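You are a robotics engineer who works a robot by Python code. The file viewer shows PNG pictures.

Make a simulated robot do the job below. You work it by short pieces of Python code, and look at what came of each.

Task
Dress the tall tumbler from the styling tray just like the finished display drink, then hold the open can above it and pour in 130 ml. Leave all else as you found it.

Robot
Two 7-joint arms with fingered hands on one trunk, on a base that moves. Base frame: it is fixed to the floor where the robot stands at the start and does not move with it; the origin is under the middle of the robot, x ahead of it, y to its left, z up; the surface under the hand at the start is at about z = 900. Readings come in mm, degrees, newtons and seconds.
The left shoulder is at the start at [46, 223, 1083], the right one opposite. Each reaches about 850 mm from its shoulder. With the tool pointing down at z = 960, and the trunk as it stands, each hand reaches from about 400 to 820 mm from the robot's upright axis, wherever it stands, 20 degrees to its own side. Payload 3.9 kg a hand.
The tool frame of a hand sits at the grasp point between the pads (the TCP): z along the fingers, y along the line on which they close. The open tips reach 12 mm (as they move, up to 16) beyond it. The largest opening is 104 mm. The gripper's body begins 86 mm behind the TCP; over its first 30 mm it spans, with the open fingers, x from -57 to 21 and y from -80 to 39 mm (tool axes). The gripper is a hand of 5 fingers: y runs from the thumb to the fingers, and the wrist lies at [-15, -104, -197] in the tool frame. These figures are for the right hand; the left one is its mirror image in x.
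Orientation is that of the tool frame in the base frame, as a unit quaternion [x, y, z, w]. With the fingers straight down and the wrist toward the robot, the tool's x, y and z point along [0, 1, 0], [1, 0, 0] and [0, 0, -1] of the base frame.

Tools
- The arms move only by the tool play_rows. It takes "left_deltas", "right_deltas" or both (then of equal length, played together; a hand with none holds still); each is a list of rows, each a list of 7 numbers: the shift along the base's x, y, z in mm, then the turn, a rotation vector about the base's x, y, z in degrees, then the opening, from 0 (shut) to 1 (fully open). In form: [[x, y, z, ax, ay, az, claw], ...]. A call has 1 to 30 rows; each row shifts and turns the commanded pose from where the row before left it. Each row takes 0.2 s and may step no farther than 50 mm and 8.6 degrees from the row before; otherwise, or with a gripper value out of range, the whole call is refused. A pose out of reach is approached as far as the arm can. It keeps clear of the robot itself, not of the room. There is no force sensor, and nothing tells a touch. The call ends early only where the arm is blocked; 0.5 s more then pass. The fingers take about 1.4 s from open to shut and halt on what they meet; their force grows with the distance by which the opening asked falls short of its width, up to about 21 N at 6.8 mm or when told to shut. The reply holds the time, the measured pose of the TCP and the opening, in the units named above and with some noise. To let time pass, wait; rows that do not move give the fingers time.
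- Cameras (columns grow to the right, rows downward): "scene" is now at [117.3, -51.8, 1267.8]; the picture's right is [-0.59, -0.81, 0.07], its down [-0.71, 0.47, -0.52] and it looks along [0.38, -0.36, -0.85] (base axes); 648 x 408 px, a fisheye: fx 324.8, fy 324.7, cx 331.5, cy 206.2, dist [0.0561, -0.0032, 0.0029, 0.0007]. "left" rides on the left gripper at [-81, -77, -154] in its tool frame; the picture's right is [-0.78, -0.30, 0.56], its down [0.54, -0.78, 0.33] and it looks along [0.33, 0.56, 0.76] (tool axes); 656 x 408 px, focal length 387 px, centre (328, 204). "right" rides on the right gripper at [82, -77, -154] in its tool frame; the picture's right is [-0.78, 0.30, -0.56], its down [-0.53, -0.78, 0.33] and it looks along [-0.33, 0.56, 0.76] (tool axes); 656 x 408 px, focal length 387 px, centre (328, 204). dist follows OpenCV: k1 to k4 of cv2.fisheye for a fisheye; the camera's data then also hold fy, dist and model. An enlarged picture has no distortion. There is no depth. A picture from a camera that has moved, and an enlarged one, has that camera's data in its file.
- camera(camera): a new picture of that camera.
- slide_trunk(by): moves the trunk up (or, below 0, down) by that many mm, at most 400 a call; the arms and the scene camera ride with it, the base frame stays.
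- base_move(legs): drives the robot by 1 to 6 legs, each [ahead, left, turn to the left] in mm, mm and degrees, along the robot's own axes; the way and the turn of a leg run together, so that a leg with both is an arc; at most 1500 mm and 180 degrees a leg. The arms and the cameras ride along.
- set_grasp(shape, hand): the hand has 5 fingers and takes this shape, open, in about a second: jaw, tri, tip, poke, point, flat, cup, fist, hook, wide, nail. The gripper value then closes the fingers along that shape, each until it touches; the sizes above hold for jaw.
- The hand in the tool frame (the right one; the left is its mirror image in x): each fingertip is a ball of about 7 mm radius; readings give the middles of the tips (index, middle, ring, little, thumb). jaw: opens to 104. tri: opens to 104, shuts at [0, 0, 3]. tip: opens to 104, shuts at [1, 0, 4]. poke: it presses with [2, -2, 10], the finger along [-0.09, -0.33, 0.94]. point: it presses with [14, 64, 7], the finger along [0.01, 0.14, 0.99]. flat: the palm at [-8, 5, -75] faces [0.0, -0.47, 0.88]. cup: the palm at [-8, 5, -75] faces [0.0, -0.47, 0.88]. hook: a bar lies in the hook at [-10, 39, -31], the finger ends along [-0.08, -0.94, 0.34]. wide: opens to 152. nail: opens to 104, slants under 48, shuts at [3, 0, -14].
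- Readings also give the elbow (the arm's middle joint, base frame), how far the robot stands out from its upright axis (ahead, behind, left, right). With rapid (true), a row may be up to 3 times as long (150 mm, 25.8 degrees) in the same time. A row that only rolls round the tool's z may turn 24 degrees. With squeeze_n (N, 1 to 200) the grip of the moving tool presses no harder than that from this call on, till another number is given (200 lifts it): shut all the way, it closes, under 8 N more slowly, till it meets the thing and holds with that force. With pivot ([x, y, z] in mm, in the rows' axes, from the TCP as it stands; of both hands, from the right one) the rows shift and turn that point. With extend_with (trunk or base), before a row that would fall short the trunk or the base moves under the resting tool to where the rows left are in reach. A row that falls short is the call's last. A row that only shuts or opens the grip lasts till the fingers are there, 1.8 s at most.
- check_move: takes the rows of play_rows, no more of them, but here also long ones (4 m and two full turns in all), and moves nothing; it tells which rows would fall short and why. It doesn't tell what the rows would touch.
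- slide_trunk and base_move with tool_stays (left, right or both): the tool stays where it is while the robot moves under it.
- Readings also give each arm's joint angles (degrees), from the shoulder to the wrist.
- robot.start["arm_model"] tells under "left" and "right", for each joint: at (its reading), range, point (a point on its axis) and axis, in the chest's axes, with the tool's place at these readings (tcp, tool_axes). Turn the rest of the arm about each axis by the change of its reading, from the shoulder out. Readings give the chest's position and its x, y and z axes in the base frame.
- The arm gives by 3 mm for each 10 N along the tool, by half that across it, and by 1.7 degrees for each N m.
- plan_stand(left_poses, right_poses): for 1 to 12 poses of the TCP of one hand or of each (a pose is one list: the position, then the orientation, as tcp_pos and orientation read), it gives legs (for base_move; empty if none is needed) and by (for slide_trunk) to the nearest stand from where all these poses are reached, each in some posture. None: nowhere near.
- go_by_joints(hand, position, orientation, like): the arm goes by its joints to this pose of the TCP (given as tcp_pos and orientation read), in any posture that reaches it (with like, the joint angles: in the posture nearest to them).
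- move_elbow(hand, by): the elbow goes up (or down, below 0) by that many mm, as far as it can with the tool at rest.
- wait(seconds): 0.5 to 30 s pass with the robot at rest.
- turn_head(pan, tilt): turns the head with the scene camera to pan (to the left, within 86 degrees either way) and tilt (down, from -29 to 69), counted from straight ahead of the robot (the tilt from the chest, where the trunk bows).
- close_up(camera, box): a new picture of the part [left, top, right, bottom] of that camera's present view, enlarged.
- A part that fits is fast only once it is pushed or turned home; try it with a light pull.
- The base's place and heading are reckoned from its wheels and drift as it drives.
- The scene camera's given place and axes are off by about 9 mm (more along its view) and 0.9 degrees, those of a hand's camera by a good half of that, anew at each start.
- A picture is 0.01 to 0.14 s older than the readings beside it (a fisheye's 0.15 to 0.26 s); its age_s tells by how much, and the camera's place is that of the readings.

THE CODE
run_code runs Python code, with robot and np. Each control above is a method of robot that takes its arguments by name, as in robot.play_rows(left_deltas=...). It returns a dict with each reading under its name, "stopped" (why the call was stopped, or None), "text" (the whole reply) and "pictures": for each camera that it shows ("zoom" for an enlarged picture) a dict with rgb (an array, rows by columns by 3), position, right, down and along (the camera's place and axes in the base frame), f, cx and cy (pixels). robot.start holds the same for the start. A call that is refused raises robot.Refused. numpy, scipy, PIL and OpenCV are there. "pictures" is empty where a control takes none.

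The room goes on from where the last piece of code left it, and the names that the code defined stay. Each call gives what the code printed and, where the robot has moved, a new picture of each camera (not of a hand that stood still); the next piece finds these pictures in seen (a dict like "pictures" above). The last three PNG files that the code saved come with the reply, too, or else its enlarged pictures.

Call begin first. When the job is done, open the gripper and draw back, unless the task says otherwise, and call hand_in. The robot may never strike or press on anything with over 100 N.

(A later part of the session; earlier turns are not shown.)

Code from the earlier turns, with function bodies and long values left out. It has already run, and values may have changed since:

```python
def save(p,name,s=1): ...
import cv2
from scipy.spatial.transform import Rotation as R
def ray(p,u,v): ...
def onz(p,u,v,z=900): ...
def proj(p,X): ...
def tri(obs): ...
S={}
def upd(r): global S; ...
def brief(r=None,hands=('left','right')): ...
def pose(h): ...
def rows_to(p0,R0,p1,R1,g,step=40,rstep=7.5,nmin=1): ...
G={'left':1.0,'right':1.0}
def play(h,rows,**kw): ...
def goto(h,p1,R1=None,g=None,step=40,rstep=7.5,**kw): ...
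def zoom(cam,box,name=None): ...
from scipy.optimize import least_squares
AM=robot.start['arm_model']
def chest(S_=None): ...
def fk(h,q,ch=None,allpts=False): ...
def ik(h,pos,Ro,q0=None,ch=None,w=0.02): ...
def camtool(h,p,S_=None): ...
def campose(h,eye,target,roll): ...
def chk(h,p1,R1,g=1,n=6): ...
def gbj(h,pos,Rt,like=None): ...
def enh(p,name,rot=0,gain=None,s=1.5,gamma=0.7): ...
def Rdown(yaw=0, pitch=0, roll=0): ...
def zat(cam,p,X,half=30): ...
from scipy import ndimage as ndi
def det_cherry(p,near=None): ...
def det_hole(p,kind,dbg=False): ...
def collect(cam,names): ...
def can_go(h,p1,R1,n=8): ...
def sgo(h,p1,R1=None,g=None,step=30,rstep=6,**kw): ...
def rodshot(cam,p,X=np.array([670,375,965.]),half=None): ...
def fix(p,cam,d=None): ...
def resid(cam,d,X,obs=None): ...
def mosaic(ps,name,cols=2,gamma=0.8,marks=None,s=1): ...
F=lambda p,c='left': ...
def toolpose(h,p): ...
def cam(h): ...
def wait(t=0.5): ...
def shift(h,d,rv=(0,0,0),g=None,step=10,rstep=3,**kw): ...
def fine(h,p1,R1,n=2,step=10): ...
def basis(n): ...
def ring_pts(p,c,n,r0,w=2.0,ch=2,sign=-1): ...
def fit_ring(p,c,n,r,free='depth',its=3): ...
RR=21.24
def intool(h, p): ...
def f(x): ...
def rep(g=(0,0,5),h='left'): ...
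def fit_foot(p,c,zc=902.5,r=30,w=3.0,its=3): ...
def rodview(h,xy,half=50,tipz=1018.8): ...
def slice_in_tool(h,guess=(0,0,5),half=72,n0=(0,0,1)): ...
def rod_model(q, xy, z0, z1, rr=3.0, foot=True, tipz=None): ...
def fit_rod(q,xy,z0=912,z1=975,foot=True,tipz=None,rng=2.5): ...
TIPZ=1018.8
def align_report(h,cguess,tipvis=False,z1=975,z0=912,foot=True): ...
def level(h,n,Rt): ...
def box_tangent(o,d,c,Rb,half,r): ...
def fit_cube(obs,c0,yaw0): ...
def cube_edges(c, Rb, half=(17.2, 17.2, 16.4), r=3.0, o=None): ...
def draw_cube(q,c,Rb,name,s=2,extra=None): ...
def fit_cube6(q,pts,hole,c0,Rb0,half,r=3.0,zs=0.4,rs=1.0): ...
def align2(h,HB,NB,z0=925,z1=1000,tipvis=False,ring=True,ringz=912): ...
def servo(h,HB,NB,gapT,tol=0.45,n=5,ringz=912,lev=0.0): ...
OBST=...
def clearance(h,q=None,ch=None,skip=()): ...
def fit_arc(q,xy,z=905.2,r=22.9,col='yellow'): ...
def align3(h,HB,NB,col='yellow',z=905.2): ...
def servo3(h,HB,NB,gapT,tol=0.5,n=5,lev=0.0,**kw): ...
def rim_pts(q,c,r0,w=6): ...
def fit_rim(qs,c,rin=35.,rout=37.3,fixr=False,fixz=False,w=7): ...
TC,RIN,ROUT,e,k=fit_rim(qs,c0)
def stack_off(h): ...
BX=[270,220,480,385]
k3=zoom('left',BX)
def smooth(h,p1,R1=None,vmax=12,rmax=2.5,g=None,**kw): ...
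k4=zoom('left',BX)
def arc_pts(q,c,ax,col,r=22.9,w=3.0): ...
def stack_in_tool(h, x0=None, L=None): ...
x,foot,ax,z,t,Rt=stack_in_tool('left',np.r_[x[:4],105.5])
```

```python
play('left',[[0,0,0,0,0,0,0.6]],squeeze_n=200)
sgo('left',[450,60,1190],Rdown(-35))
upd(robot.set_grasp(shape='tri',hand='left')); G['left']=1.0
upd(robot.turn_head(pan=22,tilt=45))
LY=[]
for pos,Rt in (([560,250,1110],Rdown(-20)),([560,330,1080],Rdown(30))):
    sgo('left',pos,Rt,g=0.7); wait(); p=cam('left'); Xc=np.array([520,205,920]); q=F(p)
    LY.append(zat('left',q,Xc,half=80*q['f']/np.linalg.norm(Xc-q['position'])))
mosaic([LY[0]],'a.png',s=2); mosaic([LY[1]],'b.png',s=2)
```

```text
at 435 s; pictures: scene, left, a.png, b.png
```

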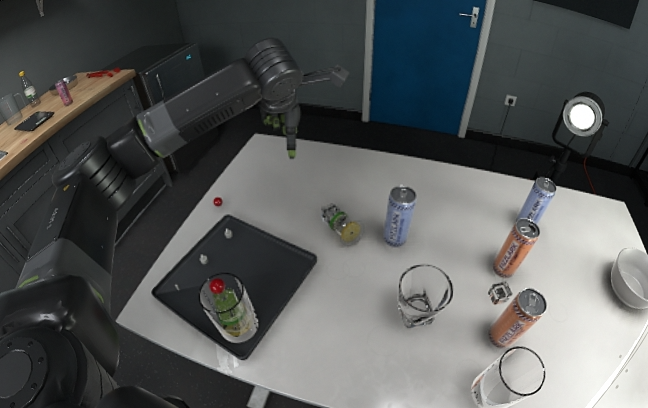

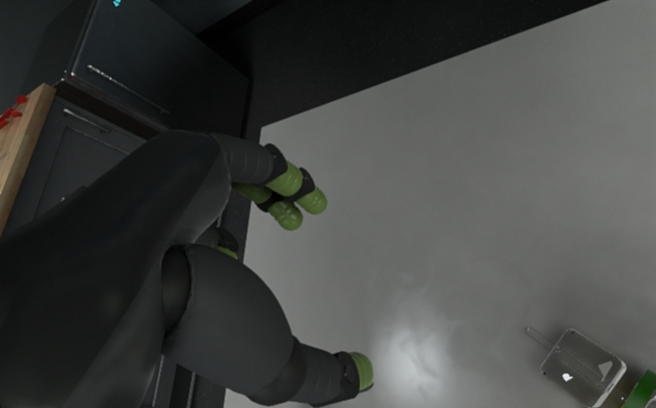

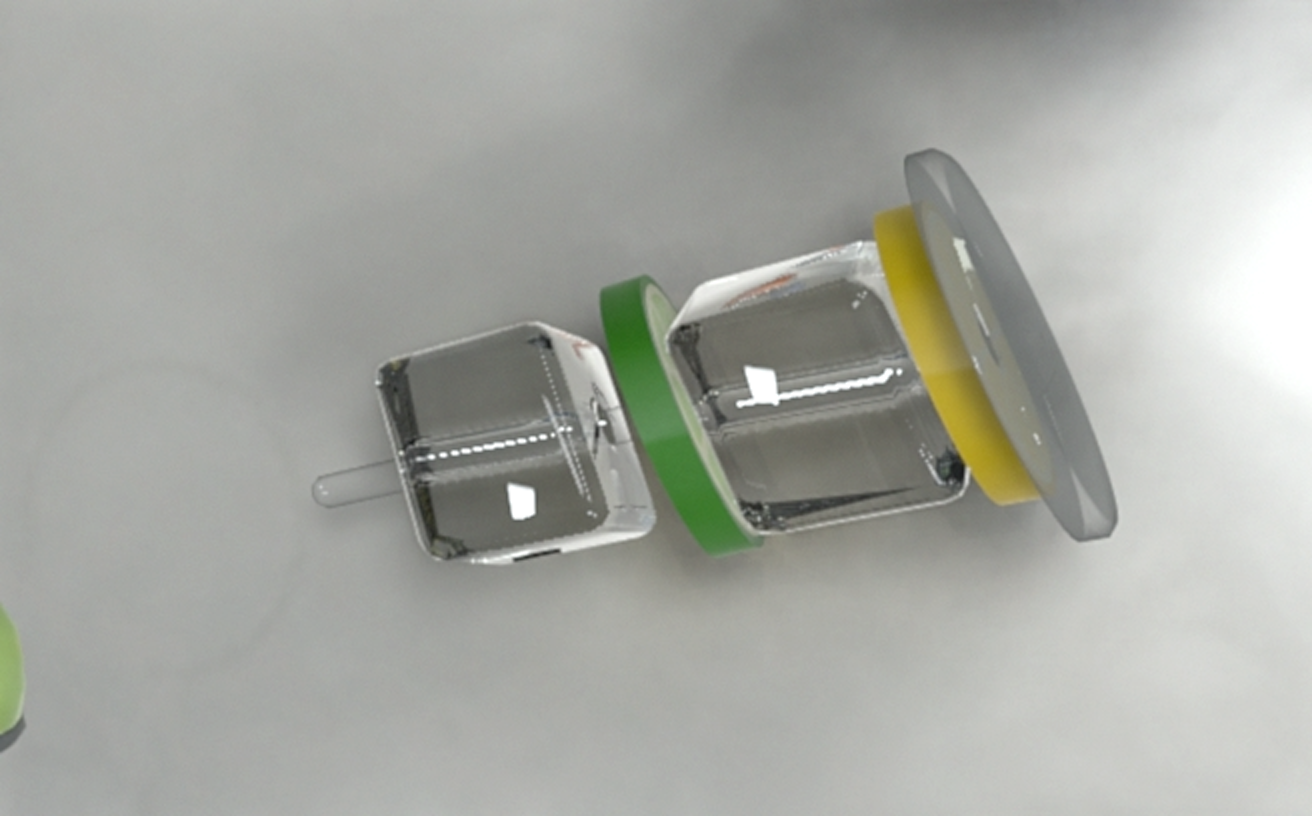

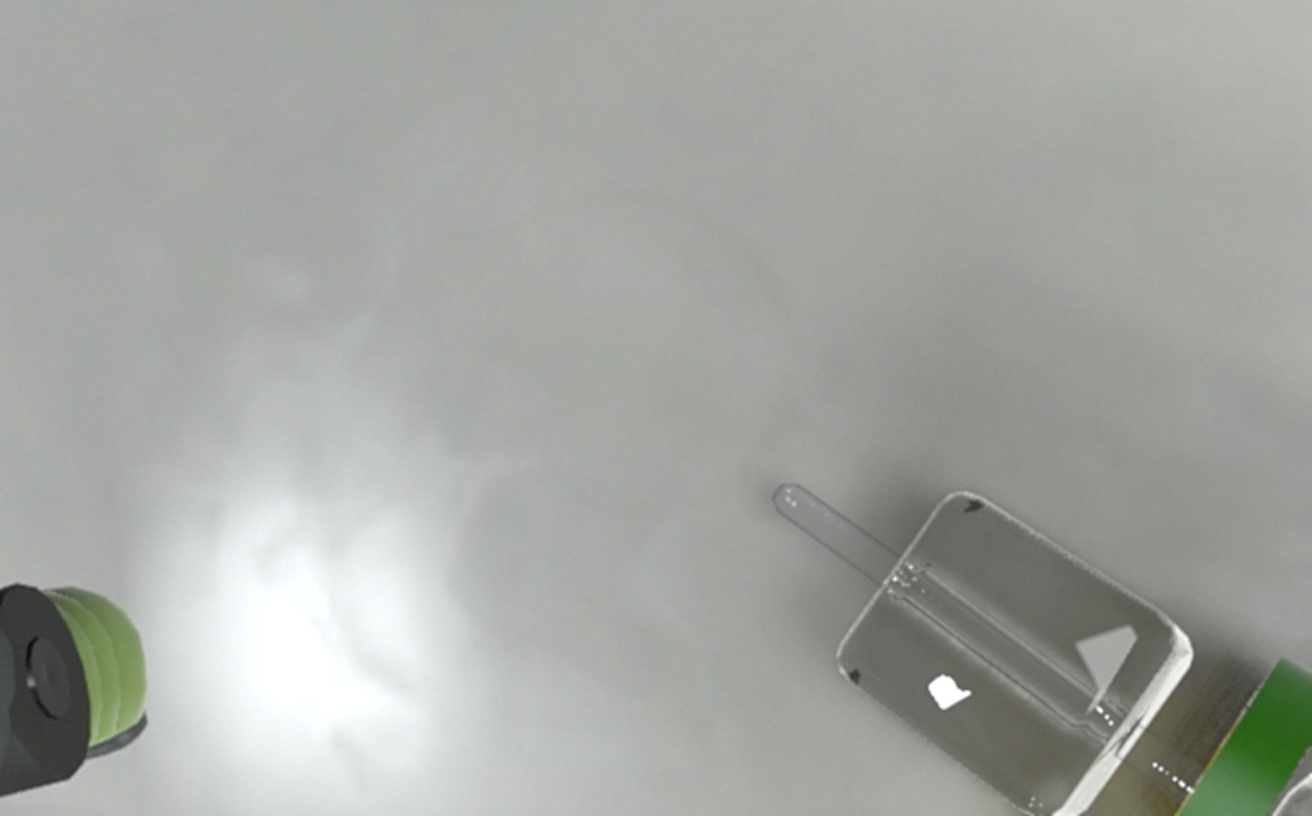

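```python
qa,qb=F(LY[0]),F(LY[1])
T_,e=tri([(qa,327/2,490/2),(qb,788/2,499/2)]); print('tip',T_,e)
# foot disc outline points (lower face far/near) for a circle fit
def fitaxis(x):
    tipc=x[:3]; az,el=np.radians(x[3:5]); a=np.array([np.cos(el)*np.cos(az),np.cos(el)*np.sin(az),np.sin(el)]); f0=tipc-a*118.8
    out=list((tipc-T_)/0.7)
    o=qa['position']
    for s_,r_,pts in ((0.5,30.2,[(935,150),(975,200),(1040,315),(1095,440),(1117,520),(1108,538)]),(4.5,30.2,[(906,160),(1075,538)]),(51,22.9,[(601,300),(620,385),(660,480),(705,551)]),(12,22.9,[(874,220),(897,320),(950,440),(998,502)])):
        c=f0+a*s_
        for u,v in pts:
            d=ray(qa,u/2,v/2)[1]; e1,e2,_=basis(a); th=np.linspace(0,2*np.pi,720); C=c+r_*(np.outer(np.cos(th),e1)+np.outer(np.sin(th),e2))-o
            out.append(np.sqrt(np.maximum((C**2).sum(1)-(C@d)**2,0)).min()/0.5)
    out.append((f0[2]-30.3*np.cos(el)-900)/0.7)
    return np.array(out)
s=least_squares(fitaxis,np.r_[T_,55,-8],diff_step=1e-4,loss='soft_l1'); print(s.x,s.fun.round(1))
az,el=np.radians(s.x[3:5]); AX=np.array([np.cos(el)*np.cos(az),np.cos(el)*np.sin(az),np.sin(el)]); F0=s.x[:3]-AX*118.8; print(F0,AX.round(3).tolist())
Rb=R.from_matrix(np.stack([np.cross([0,0,1],AX)/np.cos(el),np.cross(AX,np.cross([0,0,1],AX)/np.cos(el)),AX],1))
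draw_cube(qa,F0+AX*81,Rb,'a.png'); draw_cube(qb,F0+AX*81,Rb,'b.png',s=1)
```

```text
tip [556.68 262.56 913.61] [0.5, 0.5]
[556.97 262.79 913.47  56.44  -8.99] [ 0.4  0.3 -0.2  0.7  0.3  1.4  2.3  2.1  0.6  0.2  1.2  5.   2.3  1.1  1.9  1.   2.6  2.6  1.1  3. ]
[492.1  165.01 932.04] [0.546, 0.823, -0.156]
at 435 s; pictures: a.png, b.png
```

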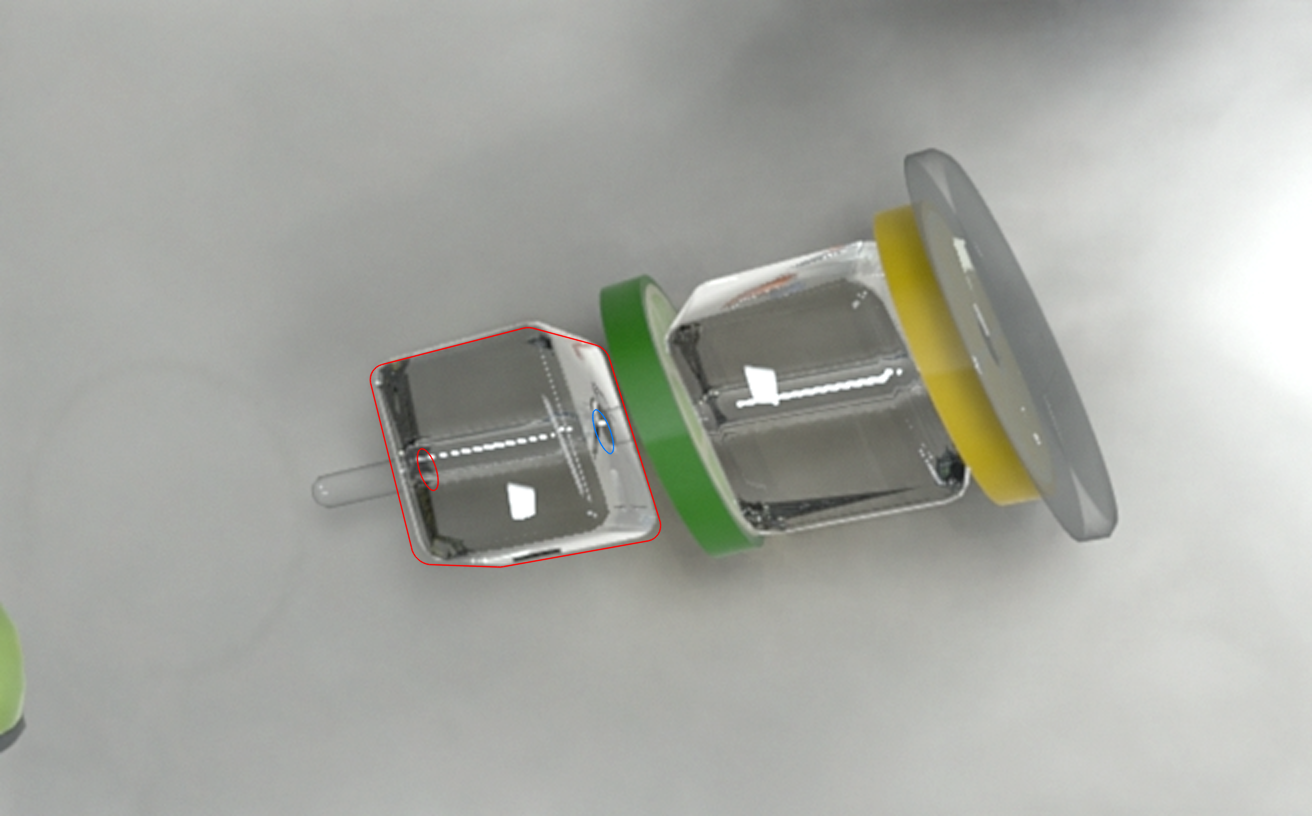

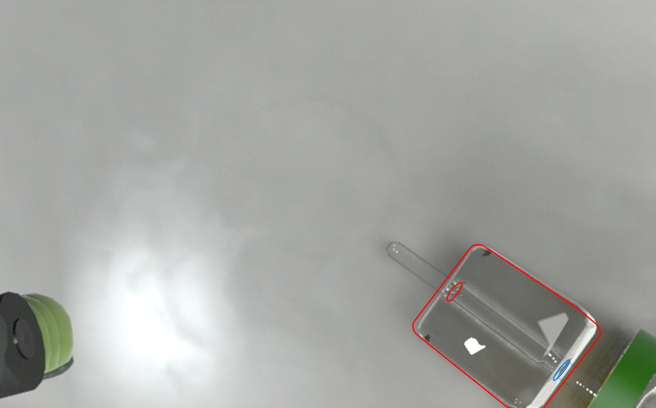

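```python
U=np.array([np.cos(az),np.sin(az),0]); K=np.cross(U,[0,0,1]); yawL=np.degrees(np.arctan2(K[1],K[0])); print(yawL)
CC=F0+AX*81; CC[2]=919.3; PIV=CC-U*84.7; PIV[2]=900
def Rlean(b): return R.from_rotvec(K*b,degrees=True)*Rdown(yawL)   # b>0: hand leans to the foot side
def path(th,b0=-42):
    t=np.radians(th); s_=81 
    hh=s_*np.sin(t)+30.3*np.cos(t)+ (2.0*max(0,1-(th+9)/20)); uu=s_*np.cos(t)-30.3*np.sin(t)
    if th>15: uu=70.4+(th-15)/75*(-5)
    Rt=Rlean(b0+th+9); c=PIV+U*uu+[0,0,hh]
    return c-Rt.apply([0,0,5.5]),Rt
HANDPTS=np.array([[0,-30,3],[0,-45,-15],[0,-50,-50],[-8,30,4],[8,30,4],[-8,45,-10],[8,50,-35],[-8,45,-35],[25,30,-35],[40,25,-42],[25,0,-37],[40,0,-45],[50,20,-86],[-15,20,-86],[-81,-77,-154],[-50,-85,-165],[15,-104,-197],[15,-55,-130],[0,0,-100]],float)
HANDR=np.array([9,10,14,8,8,8,9,9,8,8,8,8,12,12,28,12,50,40,25.])
def hand_clear(pos,Rt,h='left',skip=()):
    Pt=HANDPTS*([1,1,1] if h=='left' else [-1,1,1]); Xs=pos+Rt.apply(Pt); out=(round(float((Xs[:,2]-HANDR-900).min())),'table'); o2=(1e9,None)
    for n,(x,y,r,zt) in OBST.items():
        if n in skip: continue
        o2=min(o2,(round(float((np.hypot(np.maximum(np.hypot(Xs[:,0]-x,Xs[:,1]-y)-r,0),np.maximum(Xs[:,2]-zt,0))-HANDR).min())),n))
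    return out,o2
ps=cam('scene')
OBST['tumbler']=(266,-167,37,1018)
q=S['left_joint angles']
for th in (-9,5,15,30,45,60,75,90):
    pos,Rt=path(th); q,e1,e2=ik('left',pos,Rt,q0=q); print(th,pos,q.round(),round(e1+e2),clearance('left',q),hand_clear(pos,Rt))
```

```text
-33.55957707070218
-9 [538.39 234.78 923.34] [ 51.  34. -37.  49. 102. -77. -26.] 0 (18, 'display') ((7, 'table'), (94, 'blueL'))
5 [534.08 228.29 942.7 ] [ 51.  42. -44.  69.  94. -67. -16.] 0 (52, 'display') ((27, 'table'), (87, 'blueL'))
15 [529.36 221.18 955.46] [ 55.  47. -52.  81.  87. -62.  -7.] 0 (73, 'display') ((41, 'table'), (78, 'blueL'))
30 [528.03 219.17 972.23] [ 62.  50. -62.  93.  72. -59.   5.] 0 (86, 'display') ((60, 'table'), (73, 'blueL'))
45 [526.69 217.15 984.08] [ 66.  50. -69. 102.  55. -62.  15.] 0 (84, 'display') ((71, 'table'), (62, 'blueL'))
60 [525.38 215.19 990.2 ] [ 68.  48. -75. 109.  37. -69.  22.] 0 (72, 'display') ((75, 'table'), (44, 'blueL'))
75 [524.18 213.37 990.17] [ 66.  44. -78. 112.  20. -78.  23.] 0 (45, 'display') ((74, 'table'), (28, 'blueL'))
90 [523.11 211.76 984.  ] [ 43.  35. -59. 113.  -7. -85.   4.] 0 (-43, 'display') ((67, 'table'), (21, 'blueL'))
at 435 s; pictures: none, as the robot has not moved
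```

```python
def ik_el(h,pos,Ro,elz,q0,ch=None):
    Ro=Ro.as_matrix(); rg=np.array(AM[h]['range'])
    def f(q):
        p_,R_,pts=fk(h,q,ch,allpts=True); return np.r_[p_-pos,R.from_matrix(R_@Ro.T).as_rotvec(degrees=True)*4,(pts[3][2]-elz)*0.05]
    s=least_squares(f,np.clip(q0,rg[:,0]+1,rg[:,1]-1),bounds=(rg[:,0],rg[:,1]),max_nfev=80); return s.x,np.linalg.norm(s.fun[:6])
print(S['chest position'],S['trunk travel left (down, up)'],S['left_elbow'])
for elz in (1180,1250):
    q=S['left_joint angles']
    for th in (-9,15,45,75,90):
        pos,Rt=path(th); q,e=ik_el('left',pos,Rt,elz,q); print(elz,th,q.round(),round(e),fk('left',q,allpts=True)[2][3].round(),clearance('left',q))
```

```text
[-36.4, -1.0, 1243.5] [-355.0, 36.0] [223.2, 465.4, 1203.7]
1180 -9 [  77.   42. -105.   49.  158.  -59.  -42.] 0 [ 253.  428. 1180.] (97, 'display')
1180 15 [ 73.  52. -82.  81. 104. -48.  -9.] 0 [ 212.  469. 1180.] (111, 'display')
1180 45 [ 72.  52. -78. 102.  57. -58.  18.] 0 [ 213.  469. 1180.] (96, 'display')
1180 75 [ 75.  45. -90. 112.  22. -76.  30.] 0 [ 240.  442. 1180.] (65, 'display')
1180 90 [  77.   40. -101.  113.    8.  -85.   34.] 0 [ 260.  418. 1180.] (45, 'display')
1250 -9 [  80.   41. -111.   49.  164.  -58.  -44.] 0 [ 256.  426. 1189.] (102, 'display')
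1250 15 [  94.   49. -116.   81.  127.  -34.  -19.] 0 [ 229.  462. 1250.] (141, 'display')
1250 45 [  94.   51. -106.  102.   61.  -46.   27.] 0 [ 223.  468. 1250.] (126, 'display')
1250 75 [  94.   42. -113.  112.   27.  -70.   44.] 0 [ 257.  432. 1250.] (94, 'display')
1250 90 [  94.   34. -122.  113.   15.  -82.   49.] 0 [ 283.  396. 1250.] (76, 'display')
at 435 s; pictures: none, as the robot has not moved
```

```python
def keep_elbow(h,minc=55,by=50):
    cl=clearance(h)
    if cl[0]<minc:
        upd(robot.move_elbow(hand=h,by=by)); cl=clearance(h)
    return cl
pos,Rt=path(-9)
sgo('left',pos+Rt.apply([0,0,-70])+[0,0,70],Rt,g=0.54,step=20,rstep=5); print(S['left_elbow'],keep_elbow('left',80))
sgo('left',pos+Rt.apply([0,0,-70])+[0,0,10],Rt,step=15); print(S['left_elbow'],keep_elbow('left',70))
sgo('left',pos+Rt.apply([0,0,-35]),Rt,step=10); print(S['left_elbow'],keep_elbow('left',60)); wait(); brief(hands=['left'])
z=zoom('left',[200,170,520,400]); draw_cube(F(z),CC,Rb,'a.png'); print(toolpose('left',z)[0],pos+Rt.apply([0,0,-35]))
```

```text
[258.0, 416.1, 1159.4] (119, 'display')
[258.3, 417.5, 1182.3] (93, 'display')
[249.4, 424.8, 1160.3] (82, 'display')
t 444.2 stopped None
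left [552.2, 254.3, 948.8] [0.822, 0.443, -0.315, 0.172] w 56.4 J [71.5, 41.3, -82.8, 43.9, 140.2, -67.7, -35.3] elb [249.4, 424.8, 1160.3]
[554.4  253.41 947.9 ] [551.33 254.3  949.35]
at 444 s; pictures: scene, left, a.png
```

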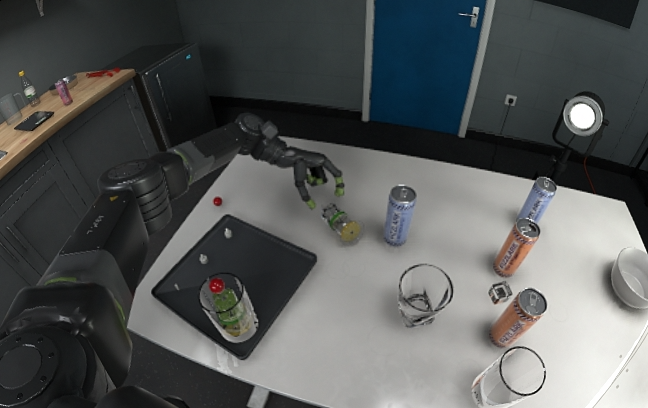

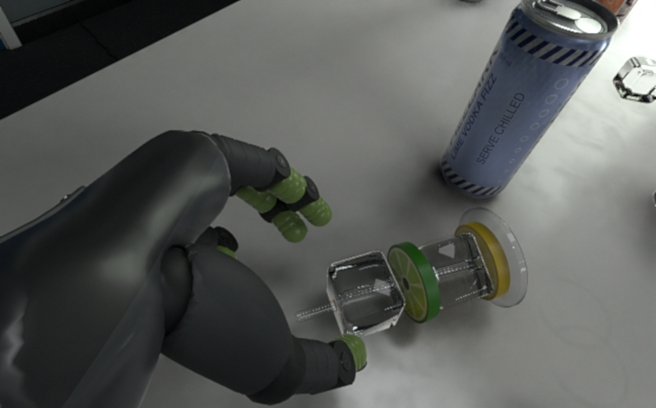

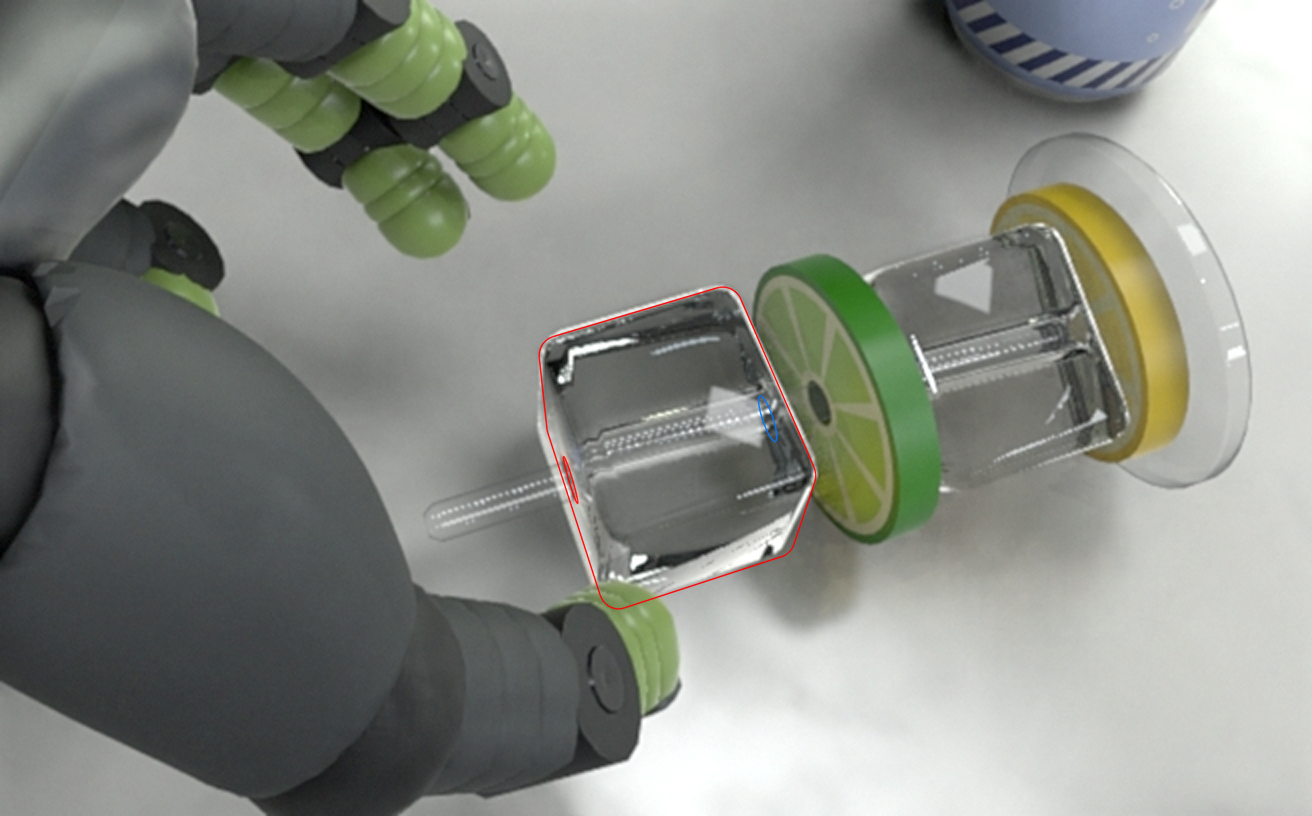

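```python
t,_=toolpose('left',cam('left')); shift('left',pos-t+[0,0.5,0],step=6); wait(); print(toolpose('left',cam('left'))[0],pos,keep_elbow('left',50))
k0=zoom('left',[200,170,520,400])
play('left',[[0,0,0,0,0,0,0.40]]); play('left',[[0,0,0,0,0,0,0.0]],squeeze_n=10); wait(); print(S['left_grip_width'],S['left_fingertips'])
k1=zoom('left',[200,170,520,400])
def follow(th0,th1,d=3.0):
    ths=np.linspace(th0,th1,int(np.ceil(abs(th1-th0)/d))+1); rows=[]
    for a,b in zip(ths[:-1],ths[1:]):
        (pa,Ra),(pb,Rb_)=path(a),path(b); rows.append(list(map(float,list(pb-pa)+list((Rb_*Ra.inv()).as_rotvec(degrees=True))+[0.0])))
    return play('left',rows)
follow(-9,15,2); wait(); print(S['left_grip_width'],S['left_tcp_pos'],path(15)[0],keep_elbow('left',80))
k2=zoom('left',[200,170,520,400]); zs=zoom('scene',[290,150,390,260])
mosaic([k0,k1,k2],'a.png'); mosaic([zs],'b.png')
```

```text
[536.54 234.31 924.  ] [538.39 234.78 923.34] (80, 'display')
30.4 [[-8.6, 22.9, 3.3], [8.0, 22.2, 3.9], [24.6, -7.7, -62.3], [36.2, -7.4, -67.1], [-0.3, -23.4, 2.7]]
30.8 [527.8, 222.6, 957.2] [529.36 221.18 955.46] (126, 'display')
at 453 s; pictures: scene, left, a.png, b.png
```

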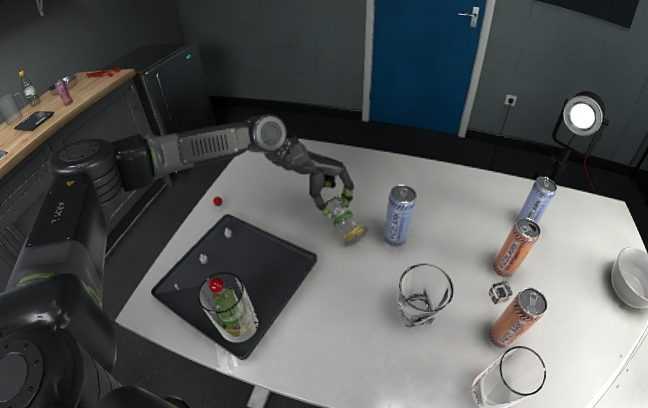

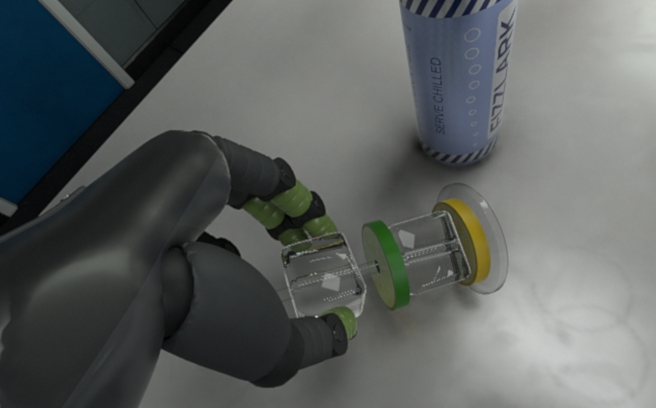

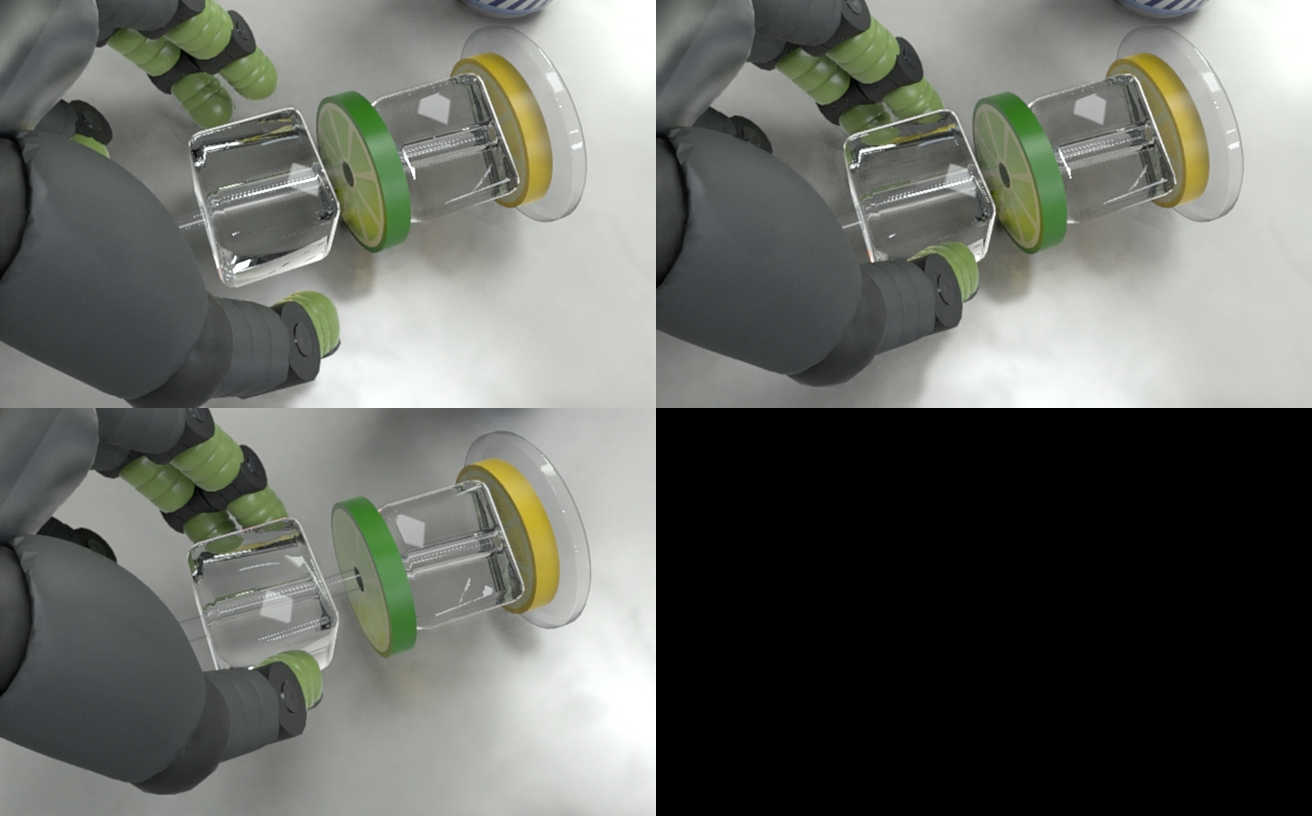

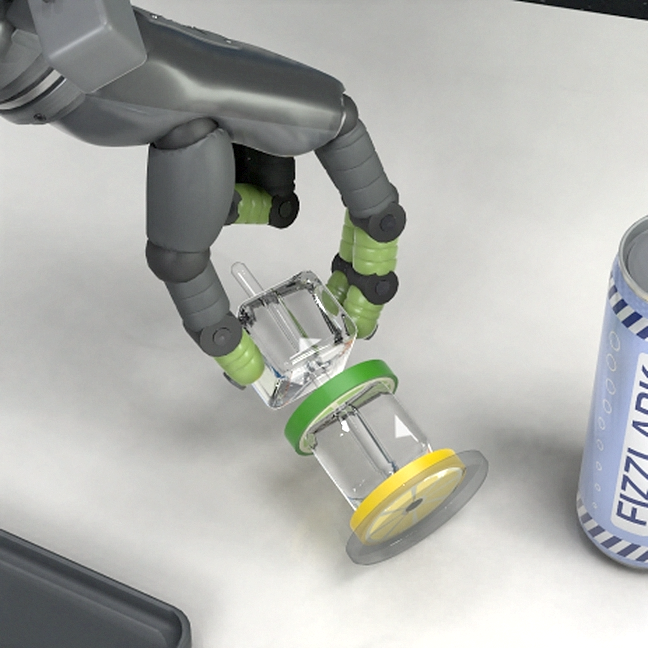

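```python
def path(th,b0=-42):
    t=np.radians(th); s_=81 
    hh=s_*np.sin(t)+30.3*np.cos(t)+ (2.0*max(0,1-(th+9)/20)); uu=s_*np.cos(t)-30.3*np.sin(t); kk=0
    if th>35: uu=49+(th-35)/55*13; kk=-(th-35)/55*12
    hh-=max(0,th-15)/75*3
    Rt=Rlean(b0+th+9); c=PIV+U*uu+K*kk+[0,0,hh]
    return c-Rt.apply([0,0,5.5]),Rt
follow(15,36,2.5); print(S['left_tcp_pos'],S['left_elbow'],keep_elbow('left',90)); zs1=zoom('scene',[290,150,390,260])
follow(36,56,2.5); wait(); print(S['left_tcp_pos'],S['left_elbow'],keep_elbow('left',90)); zs2=zoom('scene',[290,150,390,260]); k3=zoom('left',[200,170,520,400])
mosaic([zs1,zs2],'b.png'); mosaic([k2,k3],'a.png')
```

```text
[514.3, 203.5, 977.9] [219.3, 471.9, 1253.5] (125, 'display')
[512.0, 208.2, 988.8] [231.8, 457.2, 1258.9] (112, 'display')
at 458 s; pictures: scene, left, b.png, a.png
```

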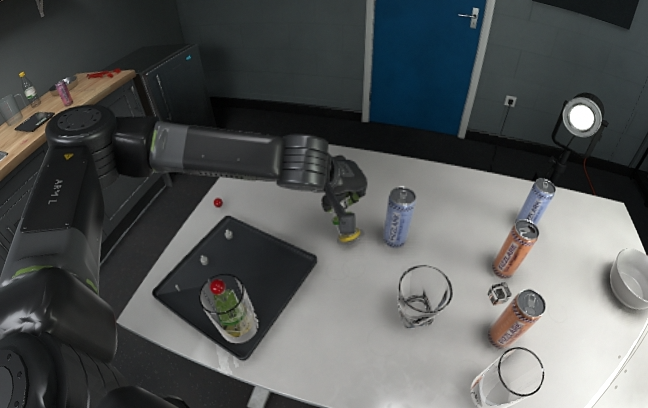

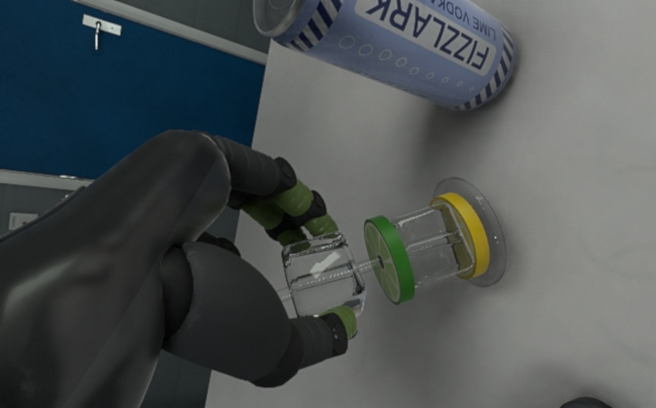

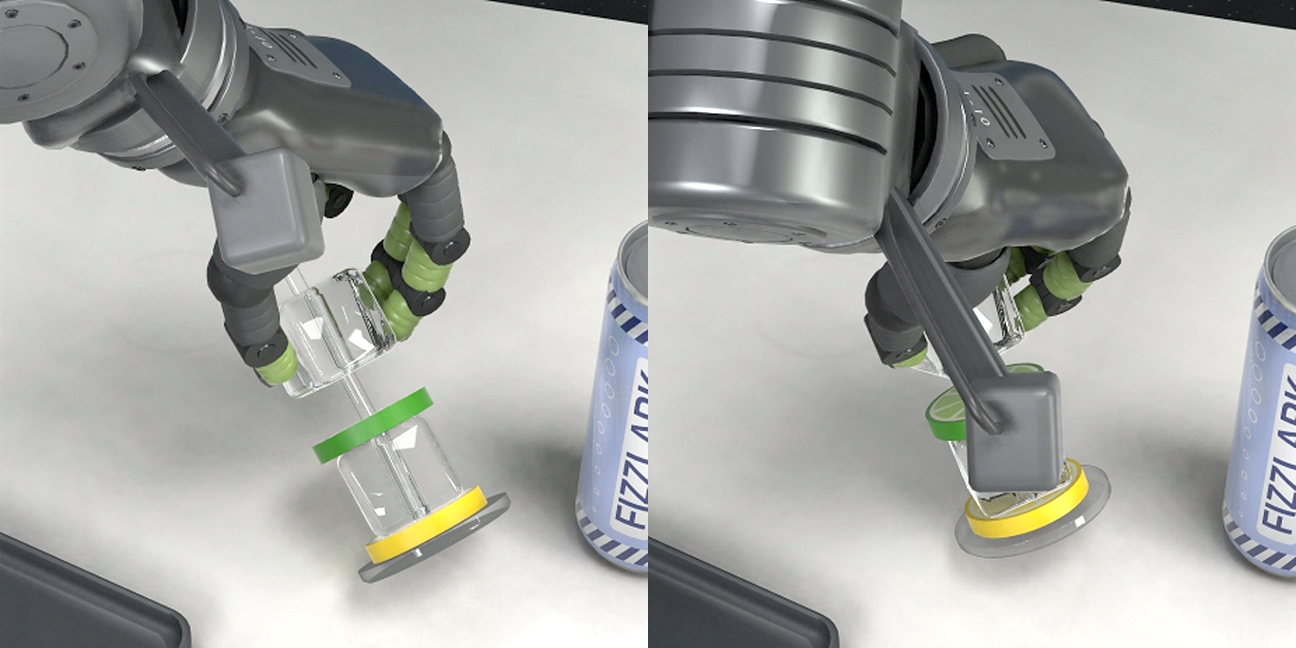

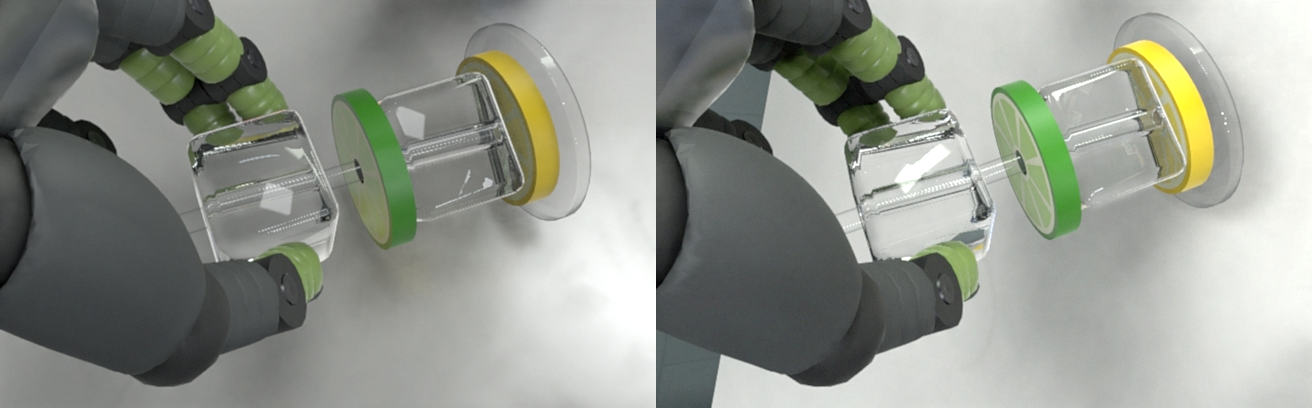

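```python
follow(56,74,2.5); print(S['left_tcp_pos'],S['left_elbow'],keep_elbow('left',70))
follow(74,90,2.5); wait(); print(S['left_tcp_pos'],S['left_elbow'],clearance('left'),hand_clear(*pose('left')))
k3=zoom('left',[260,170,520,340]); q=F(k3); t,Rt=toolpose('left',k3); cc=t+Rt.apply([0,0,5.5]); print(cc)
try:
    print(fit_ring(q,[cc[0],cc[1],951],[0,0,1],RR,'depth',its=5))
except Exception as ex: print(ex)
mosaic([k3],'a.png',s=2,marks=[proj(q,[[cc[0],cc[1],zz] for zz in (900,951,cc[2])])])
```

```text
[510.1, 211.1, 987.8] [251.7, 438.9, 1250.1] (87, 'display')
[507.2, 217.4, 982.4] [273.7, 411.6, 1236.3] (61, 'display') ((66, 'table'), (36, 'blueL'))
[510.93 219.72 980.06]
(array([512.73, 220.81, 951.81]), array([-0., -0.,  1.]), 21.24, np.float64(0.08162450709641078), 76)
at 462 s; pictures: scene, left, a.png
```

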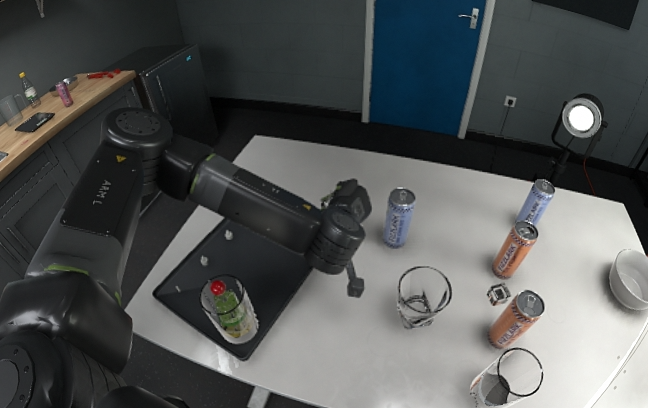

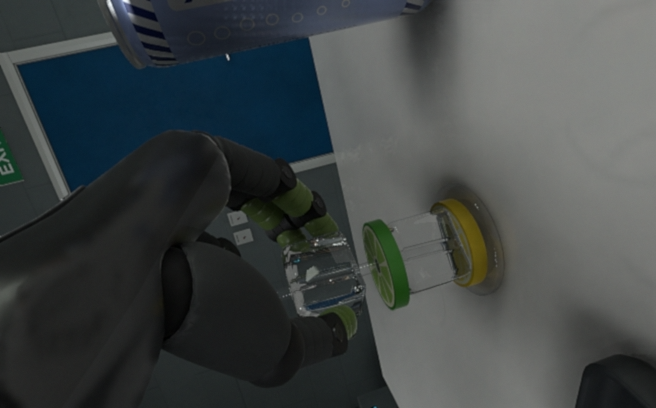

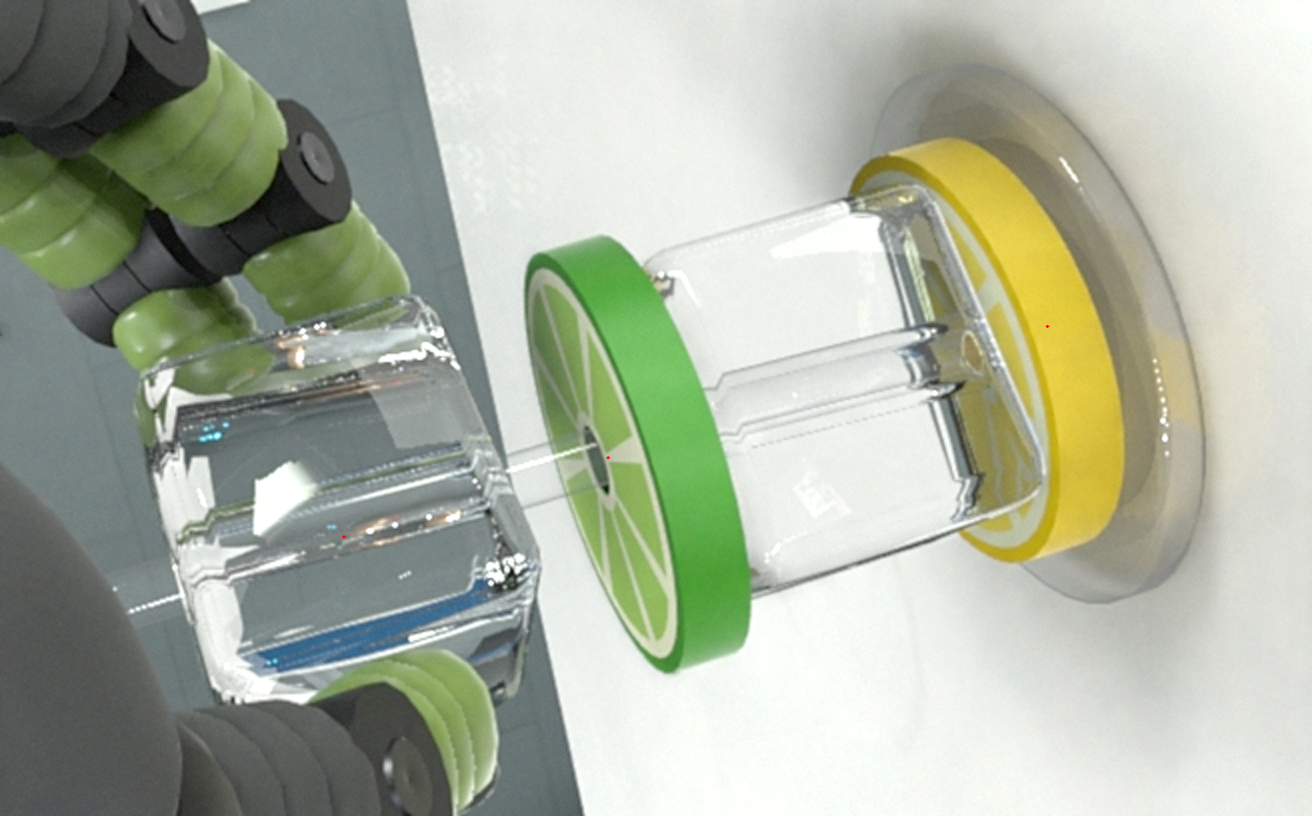

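```python
shift('left',[0,0,-12],step=3); wait(); print(clearance('left'))
play('left',[[0,0,0,0,0,0,0.52]]); wait()
t,Rt=pose('left'); p1=t+Rt.apply([0,0,-45])+[0,0,8]; print(hand_clear(p1,Rt))
goto('left',p1,step=8); print(keep_elbow('left',70))
t,Rt=pose('left'); goto('left',t+[0,0,90],step=15); print(keep_elbow('left',70))
sgo('left',[512,221,1090],Rdown(0)); wait(); print(clearance('left'))
zs=zoom('scene',[310,165,375,250]); mosaic([zs],'b.png',gamma=0.7)
RXY=np.array([512.6,220.7]); off,t,z,q,xy=stack_off('left'); RXY=xy
Pm,_,_=rod_model(q,xy,985,1015,foot=False,tipz=TIPZ); mosaic([z],'a.png',marks=[proj(q,Pm[::3])],s=1.5)
```

```text
(52, 'display')
((86, 'table'), (18, 'blueL'))
(77, 'display')
(143, 'display')
(163, 'display')
rod [512.33 221.38] tcp [ 514.16  223.73 1088.77] off [-1.83 -2.35] tilt [0.18 0.05]
at 473 s; pictures: scene, left, b.png, a.png
```

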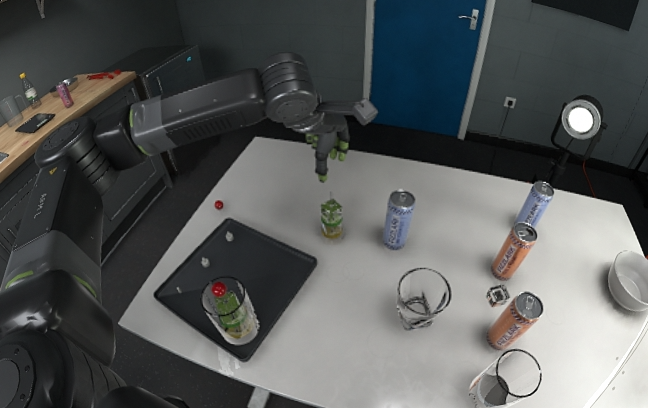

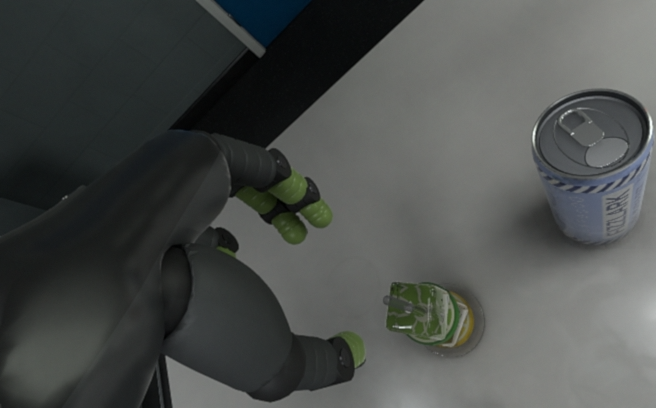

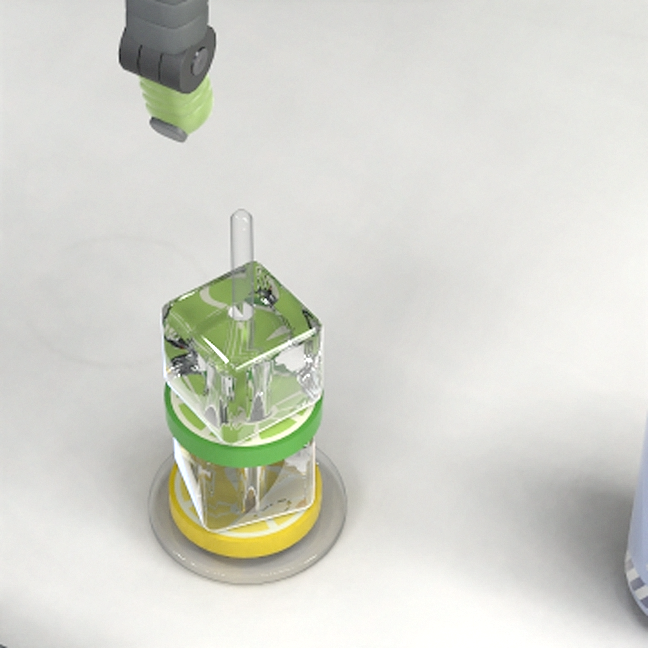

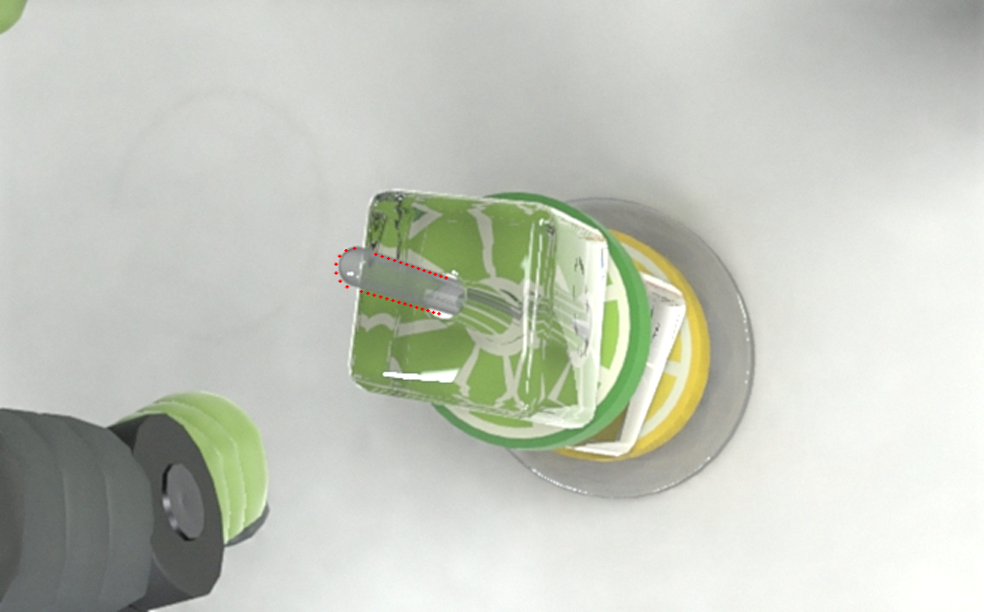

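```python
RS=Rdown(-10)
play('left',[[0,0,0,0,0,0,0.3]])
sgo('left',[RXY[0],RXY[1],1045],RS,step=12); wait(); off,t,z,q,xy=stack_off('left')
shift('left',[0.8*off[0],0.8*off[1],1009-t[2]],step=5); wait(); off,t,z,q,xy=stack_off('left')
if np.linalg.norm(off)>0.7: shift('left',[0.8*off[0],0.8*off[1],0]); wait(); off,t,z,q,xy=stack_off('left')
BZ=[275,235,384,303]
play('left',[[0,0,0,0,0,0,0.12]]); wait(); g0=zoom('left',BZ)
play('left',[[0,0,0,0,0,0,0.0]],squeeze_n=4); wait(); g1=zoom('left',BZ); print(S['left_grip_width'],S['left_fingertips'])
shift('left',[0,0,5],step=2); wait(); g2=zoom('left',BZ); print(S['left_grip_width'],S['left_fingertips'])
x,foot,ax,z,t,Rt=stack_in_tool('left',[0,0,0,0,105])
mosaic([g0,g1,g2,z],'a.png')
```

```text
rod [511.87 220.26] tcp [ 511.39  220.22 1043.91] off [0.49 0.04] tilt [0.23 0.18]
rod [513.59 220.32] tcp [ 513.49  220.15 1010.11] off [0.1  0.16] tilt [0.18 0.16]
0.0 [[-7.9, 3.2, 2.6], [9.4, 6.0, 2.5], [25.1, -5.9, -61.6], [36.0, -7.0, -67.3], [-1.2, -3.8, 1.7]]
0.0 [[-8.2, 3.6, 3.7], [9.4, 6.0, 2.5], [25.4, -4.8, -60.9], [35.4, -7.8, -67.5], [0.5, -2.2, 2.9]]
x [  0.28   7.65  -4.44   0.23 105.03] foot(tool) [ -4.38   7.9  108.92] foot(world) [519.06 215.3  904.15] world tilt [0.44 2.7 ] w 0.0 t 483.9
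at 484 s; pictures: scene, left, a.png
```

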